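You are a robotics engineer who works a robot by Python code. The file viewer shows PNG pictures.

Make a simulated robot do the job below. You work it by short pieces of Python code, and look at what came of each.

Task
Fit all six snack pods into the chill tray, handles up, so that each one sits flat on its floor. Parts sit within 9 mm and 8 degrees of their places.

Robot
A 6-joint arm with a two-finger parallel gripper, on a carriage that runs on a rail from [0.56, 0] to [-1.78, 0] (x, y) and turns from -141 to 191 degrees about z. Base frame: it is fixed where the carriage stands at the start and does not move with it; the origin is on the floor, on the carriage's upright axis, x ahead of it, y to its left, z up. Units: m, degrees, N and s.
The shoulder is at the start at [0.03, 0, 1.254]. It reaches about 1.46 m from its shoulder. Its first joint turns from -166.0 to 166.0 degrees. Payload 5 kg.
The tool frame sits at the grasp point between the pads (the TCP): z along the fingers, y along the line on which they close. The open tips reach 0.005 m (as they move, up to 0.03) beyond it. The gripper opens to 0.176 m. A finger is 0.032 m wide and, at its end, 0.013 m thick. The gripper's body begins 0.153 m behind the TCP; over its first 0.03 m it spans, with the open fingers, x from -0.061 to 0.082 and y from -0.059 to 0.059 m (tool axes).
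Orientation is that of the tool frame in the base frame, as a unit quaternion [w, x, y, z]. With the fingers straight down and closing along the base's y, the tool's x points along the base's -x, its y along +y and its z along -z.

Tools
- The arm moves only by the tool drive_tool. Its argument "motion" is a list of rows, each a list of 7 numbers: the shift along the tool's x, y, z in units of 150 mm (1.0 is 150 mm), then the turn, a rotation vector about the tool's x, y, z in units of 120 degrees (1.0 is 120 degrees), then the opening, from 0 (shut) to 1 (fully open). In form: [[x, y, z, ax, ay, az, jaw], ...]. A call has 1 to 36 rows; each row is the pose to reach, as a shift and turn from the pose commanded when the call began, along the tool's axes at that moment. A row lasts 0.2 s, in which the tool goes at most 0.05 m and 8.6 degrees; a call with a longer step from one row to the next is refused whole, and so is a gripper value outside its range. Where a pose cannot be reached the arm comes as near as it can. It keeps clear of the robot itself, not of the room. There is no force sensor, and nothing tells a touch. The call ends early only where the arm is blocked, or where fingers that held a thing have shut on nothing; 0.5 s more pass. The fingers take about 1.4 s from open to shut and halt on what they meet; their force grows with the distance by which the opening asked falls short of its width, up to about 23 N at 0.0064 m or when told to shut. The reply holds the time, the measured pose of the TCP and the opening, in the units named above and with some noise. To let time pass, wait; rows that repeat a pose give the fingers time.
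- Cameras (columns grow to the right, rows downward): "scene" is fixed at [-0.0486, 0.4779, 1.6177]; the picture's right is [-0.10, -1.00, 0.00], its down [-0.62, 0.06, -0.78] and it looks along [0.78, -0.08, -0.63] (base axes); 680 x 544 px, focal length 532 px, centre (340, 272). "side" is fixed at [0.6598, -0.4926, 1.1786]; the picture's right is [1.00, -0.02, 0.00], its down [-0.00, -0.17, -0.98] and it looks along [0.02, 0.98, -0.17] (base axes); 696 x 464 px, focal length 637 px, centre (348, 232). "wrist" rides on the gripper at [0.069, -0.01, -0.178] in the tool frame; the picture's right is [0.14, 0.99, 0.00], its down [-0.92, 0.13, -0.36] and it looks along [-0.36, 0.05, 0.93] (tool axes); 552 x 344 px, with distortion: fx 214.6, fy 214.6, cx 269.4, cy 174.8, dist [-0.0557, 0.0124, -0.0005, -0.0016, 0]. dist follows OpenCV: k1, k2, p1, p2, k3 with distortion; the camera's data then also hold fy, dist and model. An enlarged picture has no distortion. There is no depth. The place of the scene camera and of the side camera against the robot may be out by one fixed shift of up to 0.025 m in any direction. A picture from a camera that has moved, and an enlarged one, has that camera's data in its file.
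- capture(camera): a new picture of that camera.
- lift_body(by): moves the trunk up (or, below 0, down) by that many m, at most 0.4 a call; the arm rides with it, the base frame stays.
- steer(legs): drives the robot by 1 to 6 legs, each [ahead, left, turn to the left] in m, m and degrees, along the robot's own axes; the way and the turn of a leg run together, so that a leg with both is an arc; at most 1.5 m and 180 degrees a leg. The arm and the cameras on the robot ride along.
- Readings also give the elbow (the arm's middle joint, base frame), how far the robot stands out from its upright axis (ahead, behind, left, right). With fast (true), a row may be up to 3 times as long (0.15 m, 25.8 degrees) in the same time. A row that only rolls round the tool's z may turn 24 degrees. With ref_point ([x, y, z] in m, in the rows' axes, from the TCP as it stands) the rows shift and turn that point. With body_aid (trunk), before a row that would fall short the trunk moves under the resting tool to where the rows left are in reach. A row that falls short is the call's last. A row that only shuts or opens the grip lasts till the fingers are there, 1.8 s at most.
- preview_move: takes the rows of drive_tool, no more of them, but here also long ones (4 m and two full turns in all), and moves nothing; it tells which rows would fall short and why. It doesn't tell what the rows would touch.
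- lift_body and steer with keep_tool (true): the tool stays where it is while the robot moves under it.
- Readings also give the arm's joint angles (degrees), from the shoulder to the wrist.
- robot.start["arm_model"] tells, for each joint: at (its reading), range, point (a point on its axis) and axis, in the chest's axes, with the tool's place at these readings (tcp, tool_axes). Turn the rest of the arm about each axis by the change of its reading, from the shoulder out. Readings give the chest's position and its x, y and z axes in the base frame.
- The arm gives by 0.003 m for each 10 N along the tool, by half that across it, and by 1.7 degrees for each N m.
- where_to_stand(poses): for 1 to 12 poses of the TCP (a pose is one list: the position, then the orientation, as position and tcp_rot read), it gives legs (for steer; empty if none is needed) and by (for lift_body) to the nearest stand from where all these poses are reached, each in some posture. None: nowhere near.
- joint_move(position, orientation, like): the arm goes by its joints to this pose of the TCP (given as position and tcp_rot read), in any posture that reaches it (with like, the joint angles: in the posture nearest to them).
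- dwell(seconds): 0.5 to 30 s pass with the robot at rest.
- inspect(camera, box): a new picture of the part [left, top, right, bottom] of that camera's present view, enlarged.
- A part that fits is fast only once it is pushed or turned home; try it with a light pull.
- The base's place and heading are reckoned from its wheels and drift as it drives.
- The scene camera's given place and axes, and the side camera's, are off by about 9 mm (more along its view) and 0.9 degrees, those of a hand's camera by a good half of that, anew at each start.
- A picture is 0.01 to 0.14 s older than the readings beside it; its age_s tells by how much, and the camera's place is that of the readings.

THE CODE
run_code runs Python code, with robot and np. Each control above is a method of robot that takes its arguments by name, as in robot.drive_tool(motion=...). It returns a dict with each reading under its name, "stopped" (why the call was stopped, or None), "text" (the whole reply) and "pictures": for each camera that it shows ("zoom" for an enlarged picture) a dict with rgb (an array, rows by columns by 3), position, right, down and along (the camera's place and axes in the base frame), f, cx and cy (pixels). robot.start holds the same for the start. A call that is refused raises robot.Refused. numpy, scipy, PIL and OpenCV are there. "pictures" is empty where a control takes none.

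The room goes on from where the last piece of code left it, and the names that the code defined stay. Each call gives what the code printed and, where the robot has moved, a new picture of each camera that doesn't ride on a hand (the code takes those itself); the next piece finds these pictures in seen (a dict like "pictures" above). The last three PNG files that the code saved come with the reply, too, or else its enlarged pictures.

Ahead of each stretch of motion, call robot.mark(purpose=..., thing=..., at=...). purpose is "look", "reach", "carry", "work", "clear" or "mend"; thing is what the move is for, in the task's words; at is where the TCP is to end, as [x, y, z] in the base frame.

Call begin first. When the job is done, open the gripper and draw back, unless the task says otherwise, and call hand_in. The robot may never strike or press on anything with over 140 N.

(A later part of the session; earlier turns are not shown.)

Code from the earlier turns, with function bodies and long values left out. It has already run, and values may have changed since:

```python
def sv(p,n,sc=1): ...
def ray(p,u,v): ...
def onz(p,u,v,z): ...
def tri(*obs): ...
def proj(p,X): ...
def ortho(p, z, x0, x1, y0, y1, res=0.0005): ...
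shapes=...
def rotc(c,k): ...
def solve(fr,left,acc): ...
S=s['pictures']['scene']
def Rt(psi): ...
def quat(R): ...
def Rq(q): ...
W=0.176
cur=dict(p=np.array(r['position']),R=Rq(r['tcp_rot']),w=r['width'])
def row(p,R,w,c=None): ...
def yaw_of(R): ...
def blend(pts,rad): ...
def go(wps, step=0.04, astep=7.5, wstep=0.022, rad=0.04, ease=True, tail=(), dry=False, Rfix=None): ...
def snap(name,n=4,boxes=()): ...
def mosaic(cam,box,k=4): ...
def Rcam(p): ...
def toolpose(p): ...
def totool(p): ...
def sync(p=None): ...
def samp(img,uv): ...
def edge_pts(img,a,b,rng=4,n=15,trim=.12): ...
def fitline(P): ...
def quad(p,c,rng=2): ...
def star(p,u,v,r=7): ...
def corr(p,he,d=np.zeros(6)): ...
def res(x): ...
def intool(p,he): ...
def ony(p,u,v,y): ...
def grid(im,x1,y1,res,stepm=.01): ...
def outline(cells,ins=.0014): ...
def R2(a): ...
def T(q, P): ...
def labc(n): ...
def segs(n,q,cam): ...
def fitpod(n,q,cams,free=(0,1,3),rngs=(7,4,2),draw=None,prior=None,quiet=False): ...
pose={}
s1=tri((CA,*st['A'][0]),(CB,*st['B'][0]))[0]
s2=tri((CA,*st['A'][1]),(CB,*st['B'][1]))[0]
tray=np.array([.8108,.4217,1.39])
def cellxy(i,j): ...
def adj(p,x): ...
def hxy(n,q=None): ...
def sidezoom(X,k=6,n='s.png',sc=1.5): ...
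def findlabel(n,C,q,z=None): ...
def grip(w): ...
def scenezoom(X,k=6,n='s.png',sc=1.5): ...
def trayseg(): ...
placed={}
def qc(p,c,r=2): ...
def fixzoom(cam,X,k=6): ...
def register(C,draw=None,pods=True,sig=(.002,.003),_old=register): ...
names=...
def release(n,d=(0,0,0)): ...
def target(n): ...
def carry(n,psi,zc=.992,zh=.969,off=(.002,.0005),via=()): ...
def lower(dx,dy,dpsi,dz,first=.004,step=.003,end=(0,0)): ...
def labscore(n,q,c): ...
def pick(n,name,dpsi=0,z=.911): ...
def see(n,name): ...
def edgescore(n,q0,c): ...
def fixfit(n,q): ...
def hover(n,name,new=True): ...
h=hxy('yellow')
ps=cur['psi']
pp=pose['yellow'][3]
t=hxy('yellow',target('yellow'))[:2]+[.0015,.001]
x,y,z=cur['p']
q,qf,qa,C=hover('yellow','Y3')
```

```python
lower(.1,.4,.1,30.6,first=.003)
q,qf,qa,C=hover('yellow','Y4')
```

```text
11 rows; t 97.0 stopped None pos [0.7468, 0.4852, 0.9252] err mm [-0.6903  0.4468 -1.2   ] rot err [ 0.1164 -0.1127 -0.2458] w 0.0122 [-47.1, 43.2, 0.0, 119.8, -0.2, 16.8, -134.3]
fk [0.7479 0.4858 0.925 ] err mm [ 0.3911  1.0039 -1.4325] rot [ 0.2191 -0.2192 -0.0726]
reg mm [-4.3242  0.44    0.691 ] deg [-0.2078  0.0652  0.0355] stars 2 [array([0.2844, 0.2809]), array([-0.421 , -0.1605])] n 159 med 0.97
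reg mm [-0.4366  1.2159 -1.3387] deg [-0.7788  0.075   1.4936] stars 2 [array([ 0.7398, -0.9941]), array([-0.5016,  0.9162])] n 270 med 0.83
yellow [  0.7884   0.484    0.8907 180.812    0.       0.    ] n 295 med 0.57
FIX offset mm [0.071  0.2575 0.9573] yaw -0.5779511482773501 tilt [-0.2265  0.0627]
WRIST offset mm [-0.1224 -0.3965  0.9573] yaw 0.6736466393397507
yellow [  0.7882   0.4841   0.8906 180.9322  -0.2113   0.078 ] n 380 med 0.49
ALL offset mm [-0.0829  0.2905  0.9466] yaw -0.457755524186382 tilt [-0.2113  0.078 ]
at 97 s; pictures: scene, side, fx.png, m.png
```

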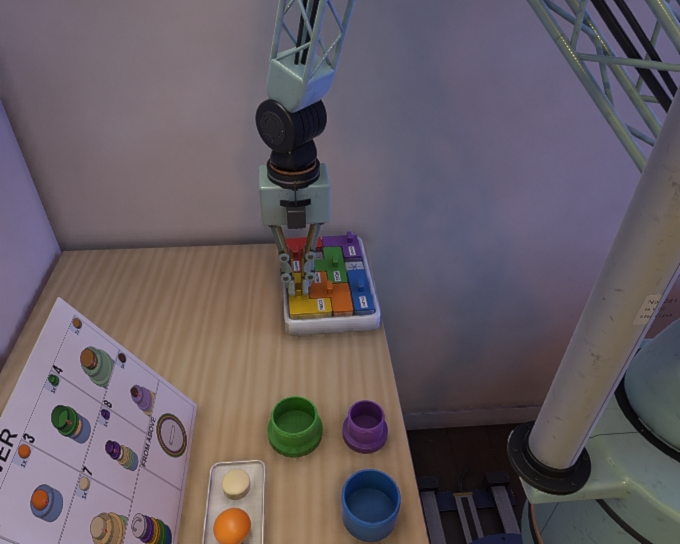

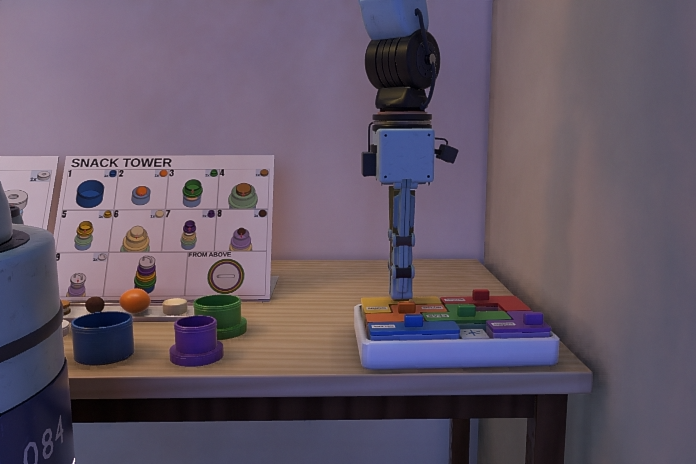

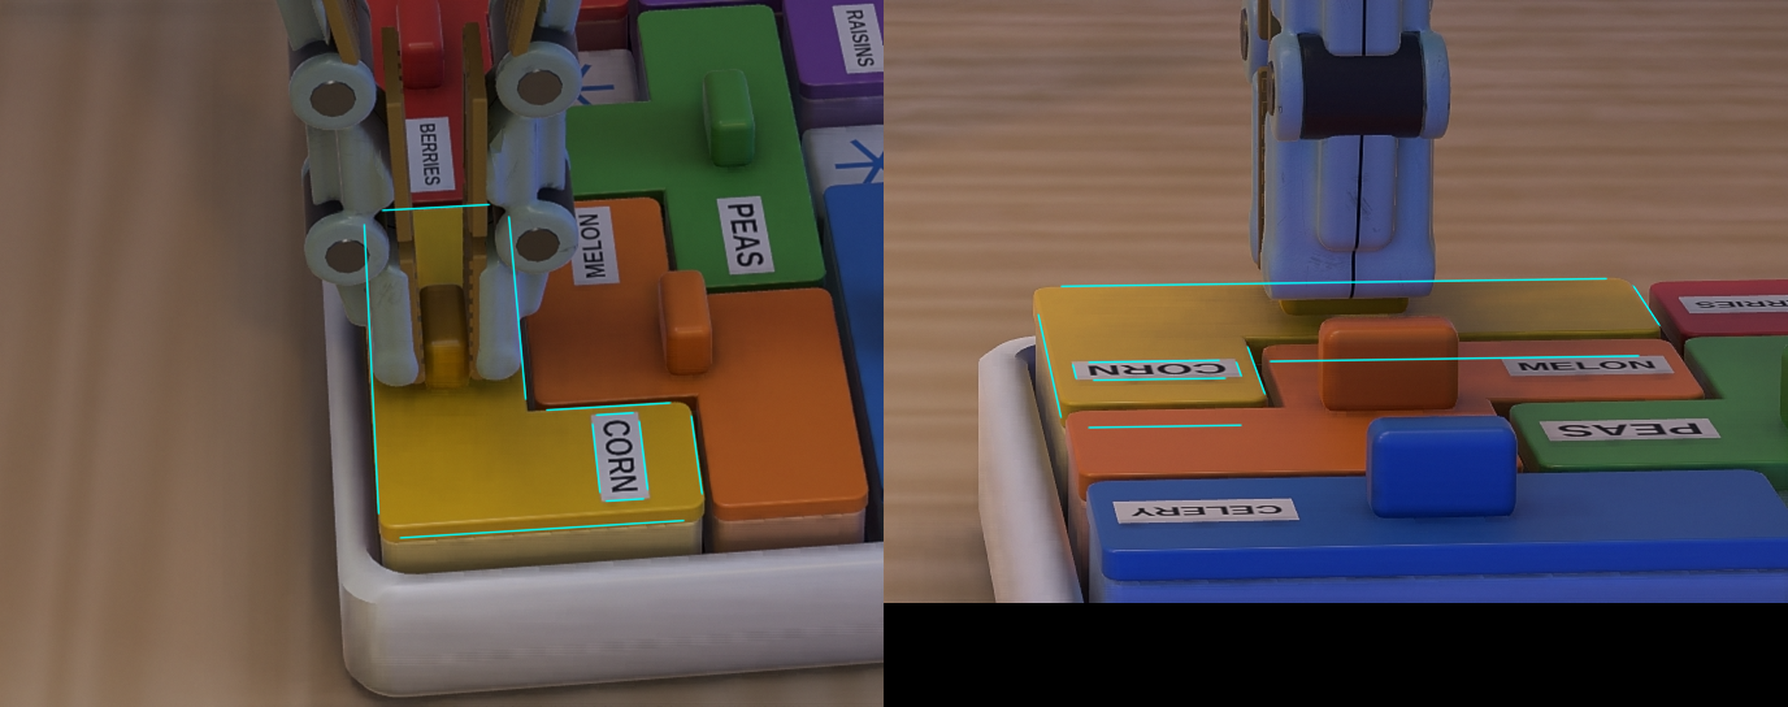

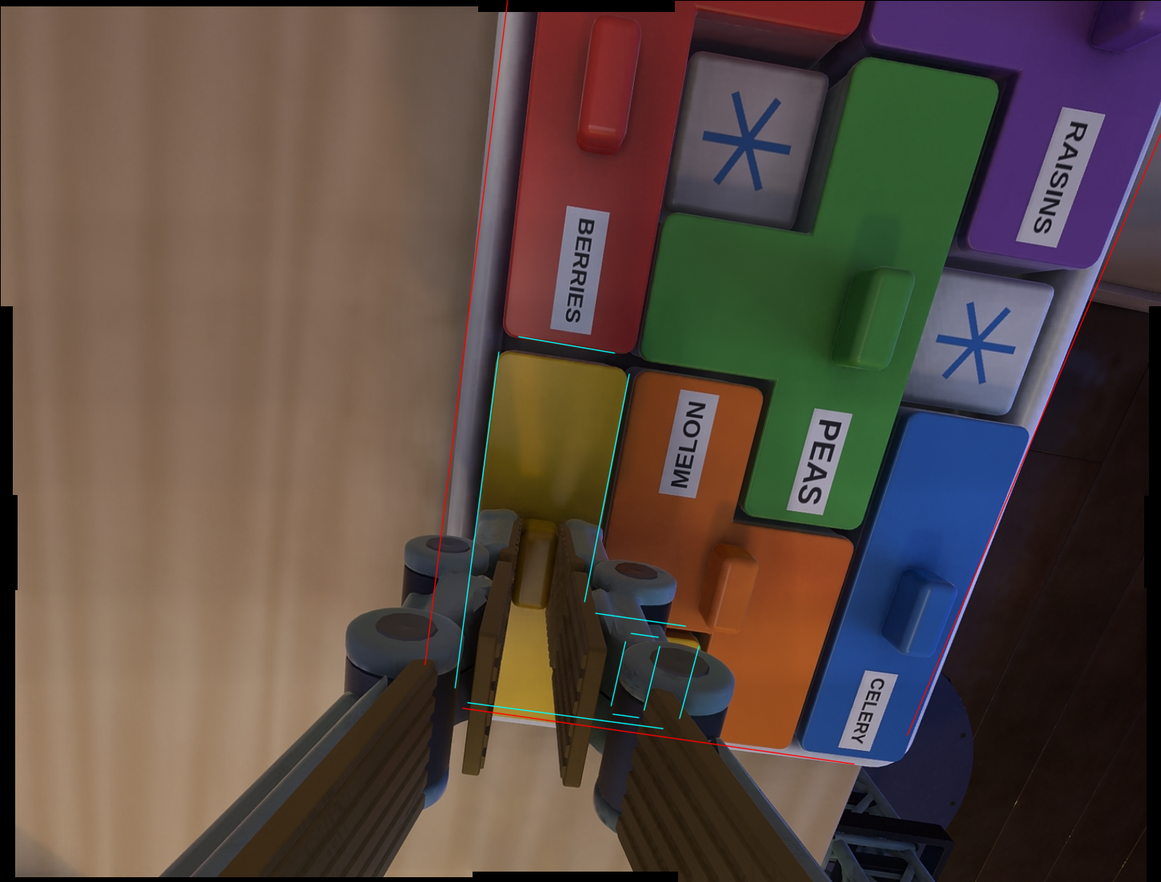

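```python
release('yellow',(0,0,-.001))
x,y,z=cur['p'];ps=cur['psi']
robot.mark(purpose='clear',thing=names['yellow'],at=[.73,.45,1.12])
o=go([(x,y,.99,ps,.06),(.73,.45,1.12,ps,W)],step=.032,wstep=.026,rad=.03)
for n in shapes: placed[n]=fixfit(n,target(n))
a=fixzoom('scene',np.r_[tray[:2],.88],4.3);b=fixzoom('side',np.r_[tray[:2],.88],2.9);sv(a,'f1.png',1.4);sv(b,'f2.png',1.4)
print('ice marks now',[onz(a,*star(a,*proj(a,X)[0],5),.878)-X for X in(s1,s2)])
now=robot.capture(camera='scene')['pictures']['scene'];sv(np.hstack([S['rgb'][220:,:440],now['rgb'][220:,:440]]),'f3.png',1.6)
```

```text
released 97.8 0.0458 None
8 rows; t 99.9 stopped None pos [0.7286, 0.4509, 1.1206] err mm [-1.4  0.9  0.6] rot err [-0.1146 -0.0018 -0.1313] w 0.1756 [-46.1, 25.7, 0.0, 120.5, -0.1, 33.7, -135.3]
red [0.8323 0.4433 0.8898 1.3671 0.     0.    ] n 296 med 0.61
FIX offset mm [1.0803 0.061  0.0512] yaw -0.022863528397835342 tilt [0.0741 0.2149]
yellow [  0.788    0.4846   0.8898 181.3      0.       0.    ] n 293 med 0.51
FIX offset mm [-0.3093  0.5417  0.1476] yaw -0.08999262565930621 tilt [-0.2747 -0.0555]
green [0.7909 0.401  0.8899 1.4536 0.     0.    ] n 301 med 0.47
FIX offset mm [0.5446 0.8582 0.1501] yaw 0.0635540704997617 tilt [-0.0086  0.0154]
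orange [0.7064 0.3988 0.8899 1.357  0.     0.    ] n 310 med 0.37
FIX offset mm [0.0907 0.6087 0.1775] yaw -0.033038357508054395 tilt [0.1299 0.1117]
purple [ 0.9174  0.3611  0.8899 91.1665  0.      0.    ] n 252 med 0.5
FIX offset mm [ 0.1407 -0.1755  0.1734] yaw -0.22354174647094283 tilt [0.1219 0.2573]
blue [0.7078 0.3559 0.89   1.1118 0.     0.    ] n 322 med 0.49
FIX offset mm [ 0.4305 -0.4725  0.2616] yaw -0.27816816806179 tilt [1.0186 0.0498]
ice marks now [array([-0.0001,  0.0002,  0.    ]), array([-0.0001,  0.0001, -0.    ])]
at 100 s; pictures: scene, side, f1.png, f2.png, f3.png
```

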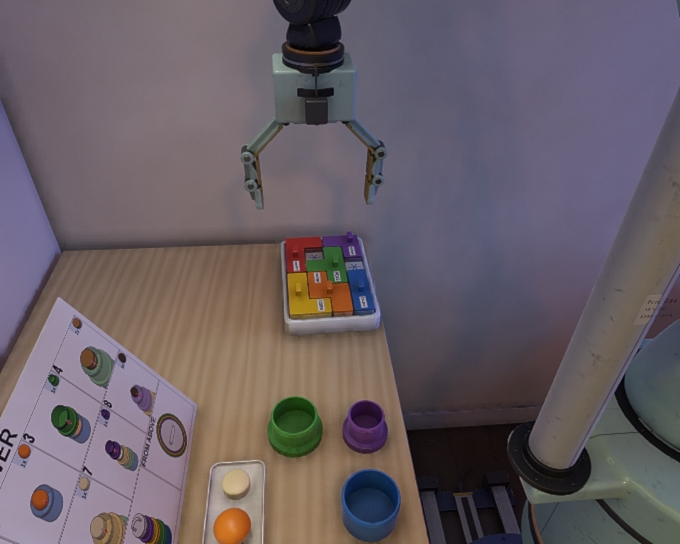

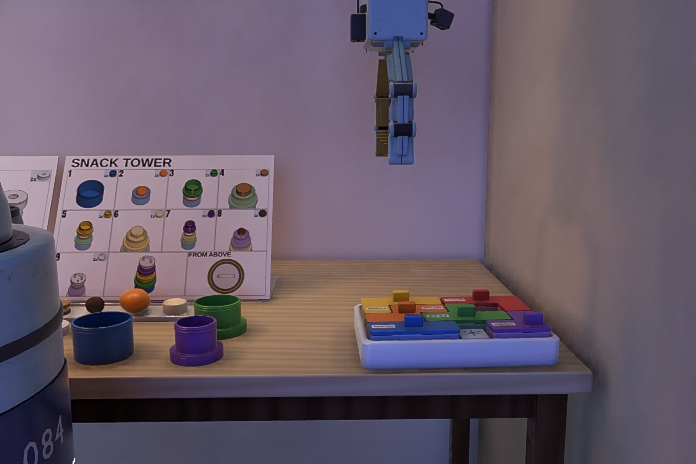

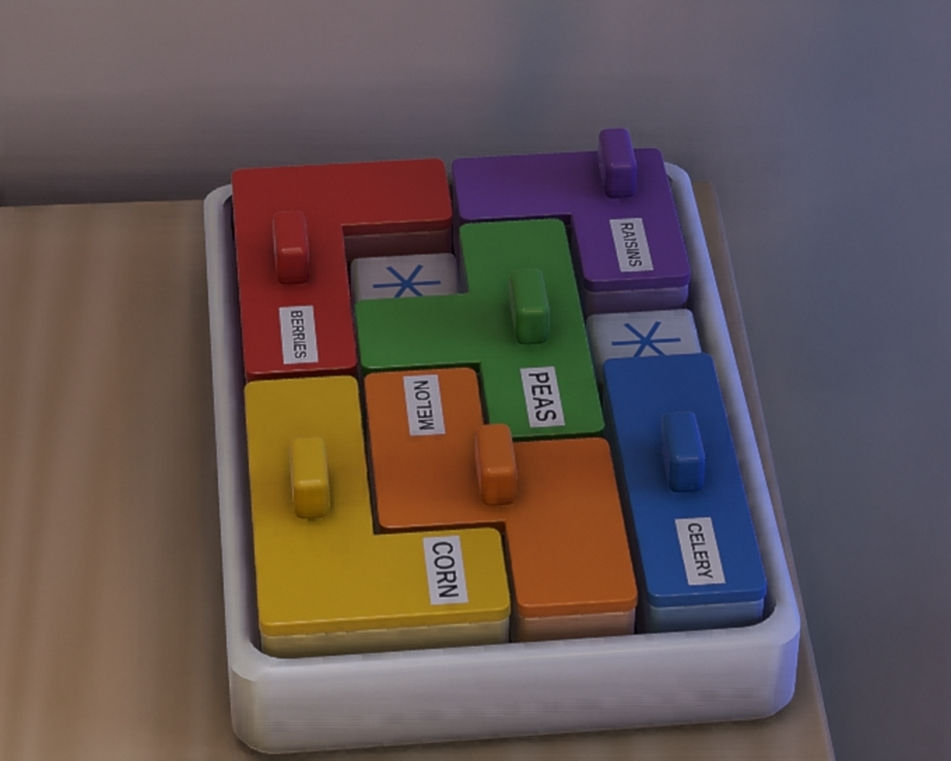

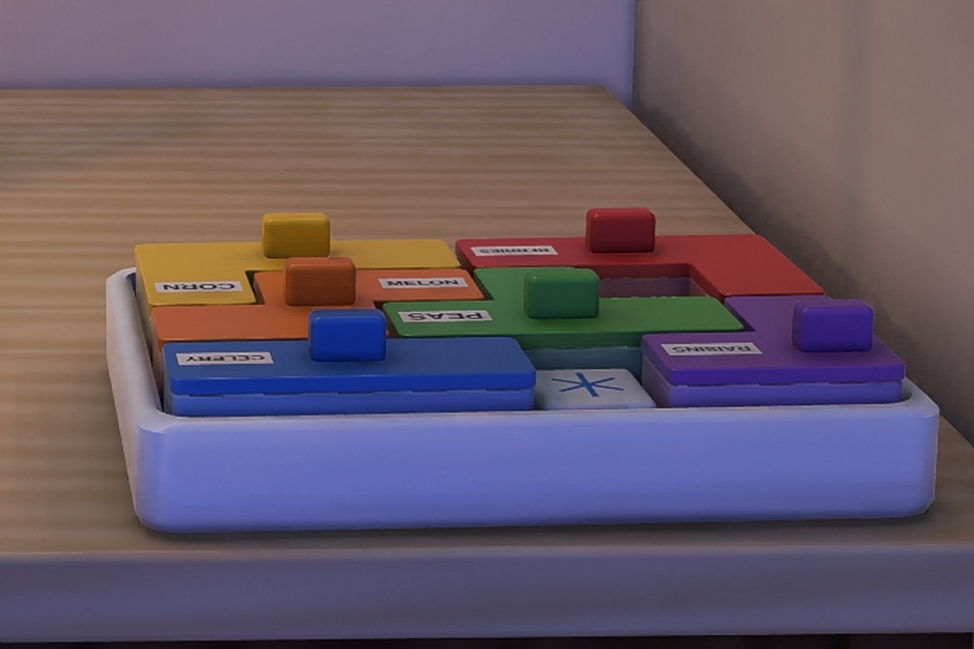

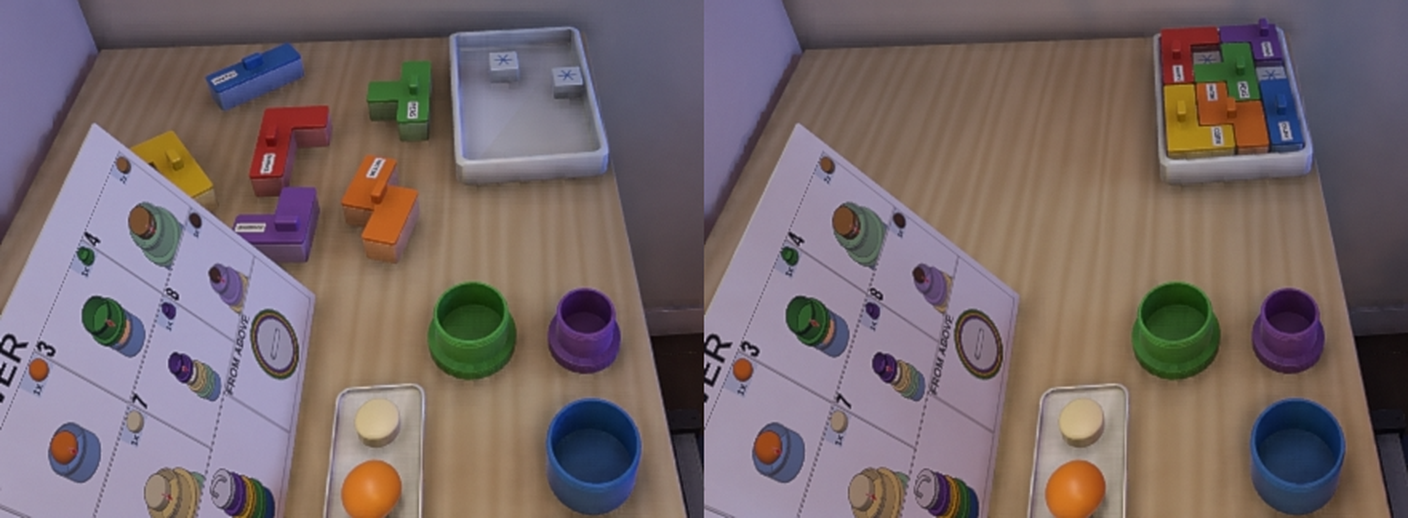

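Request:
hand_in()

```text
Handed in.
```

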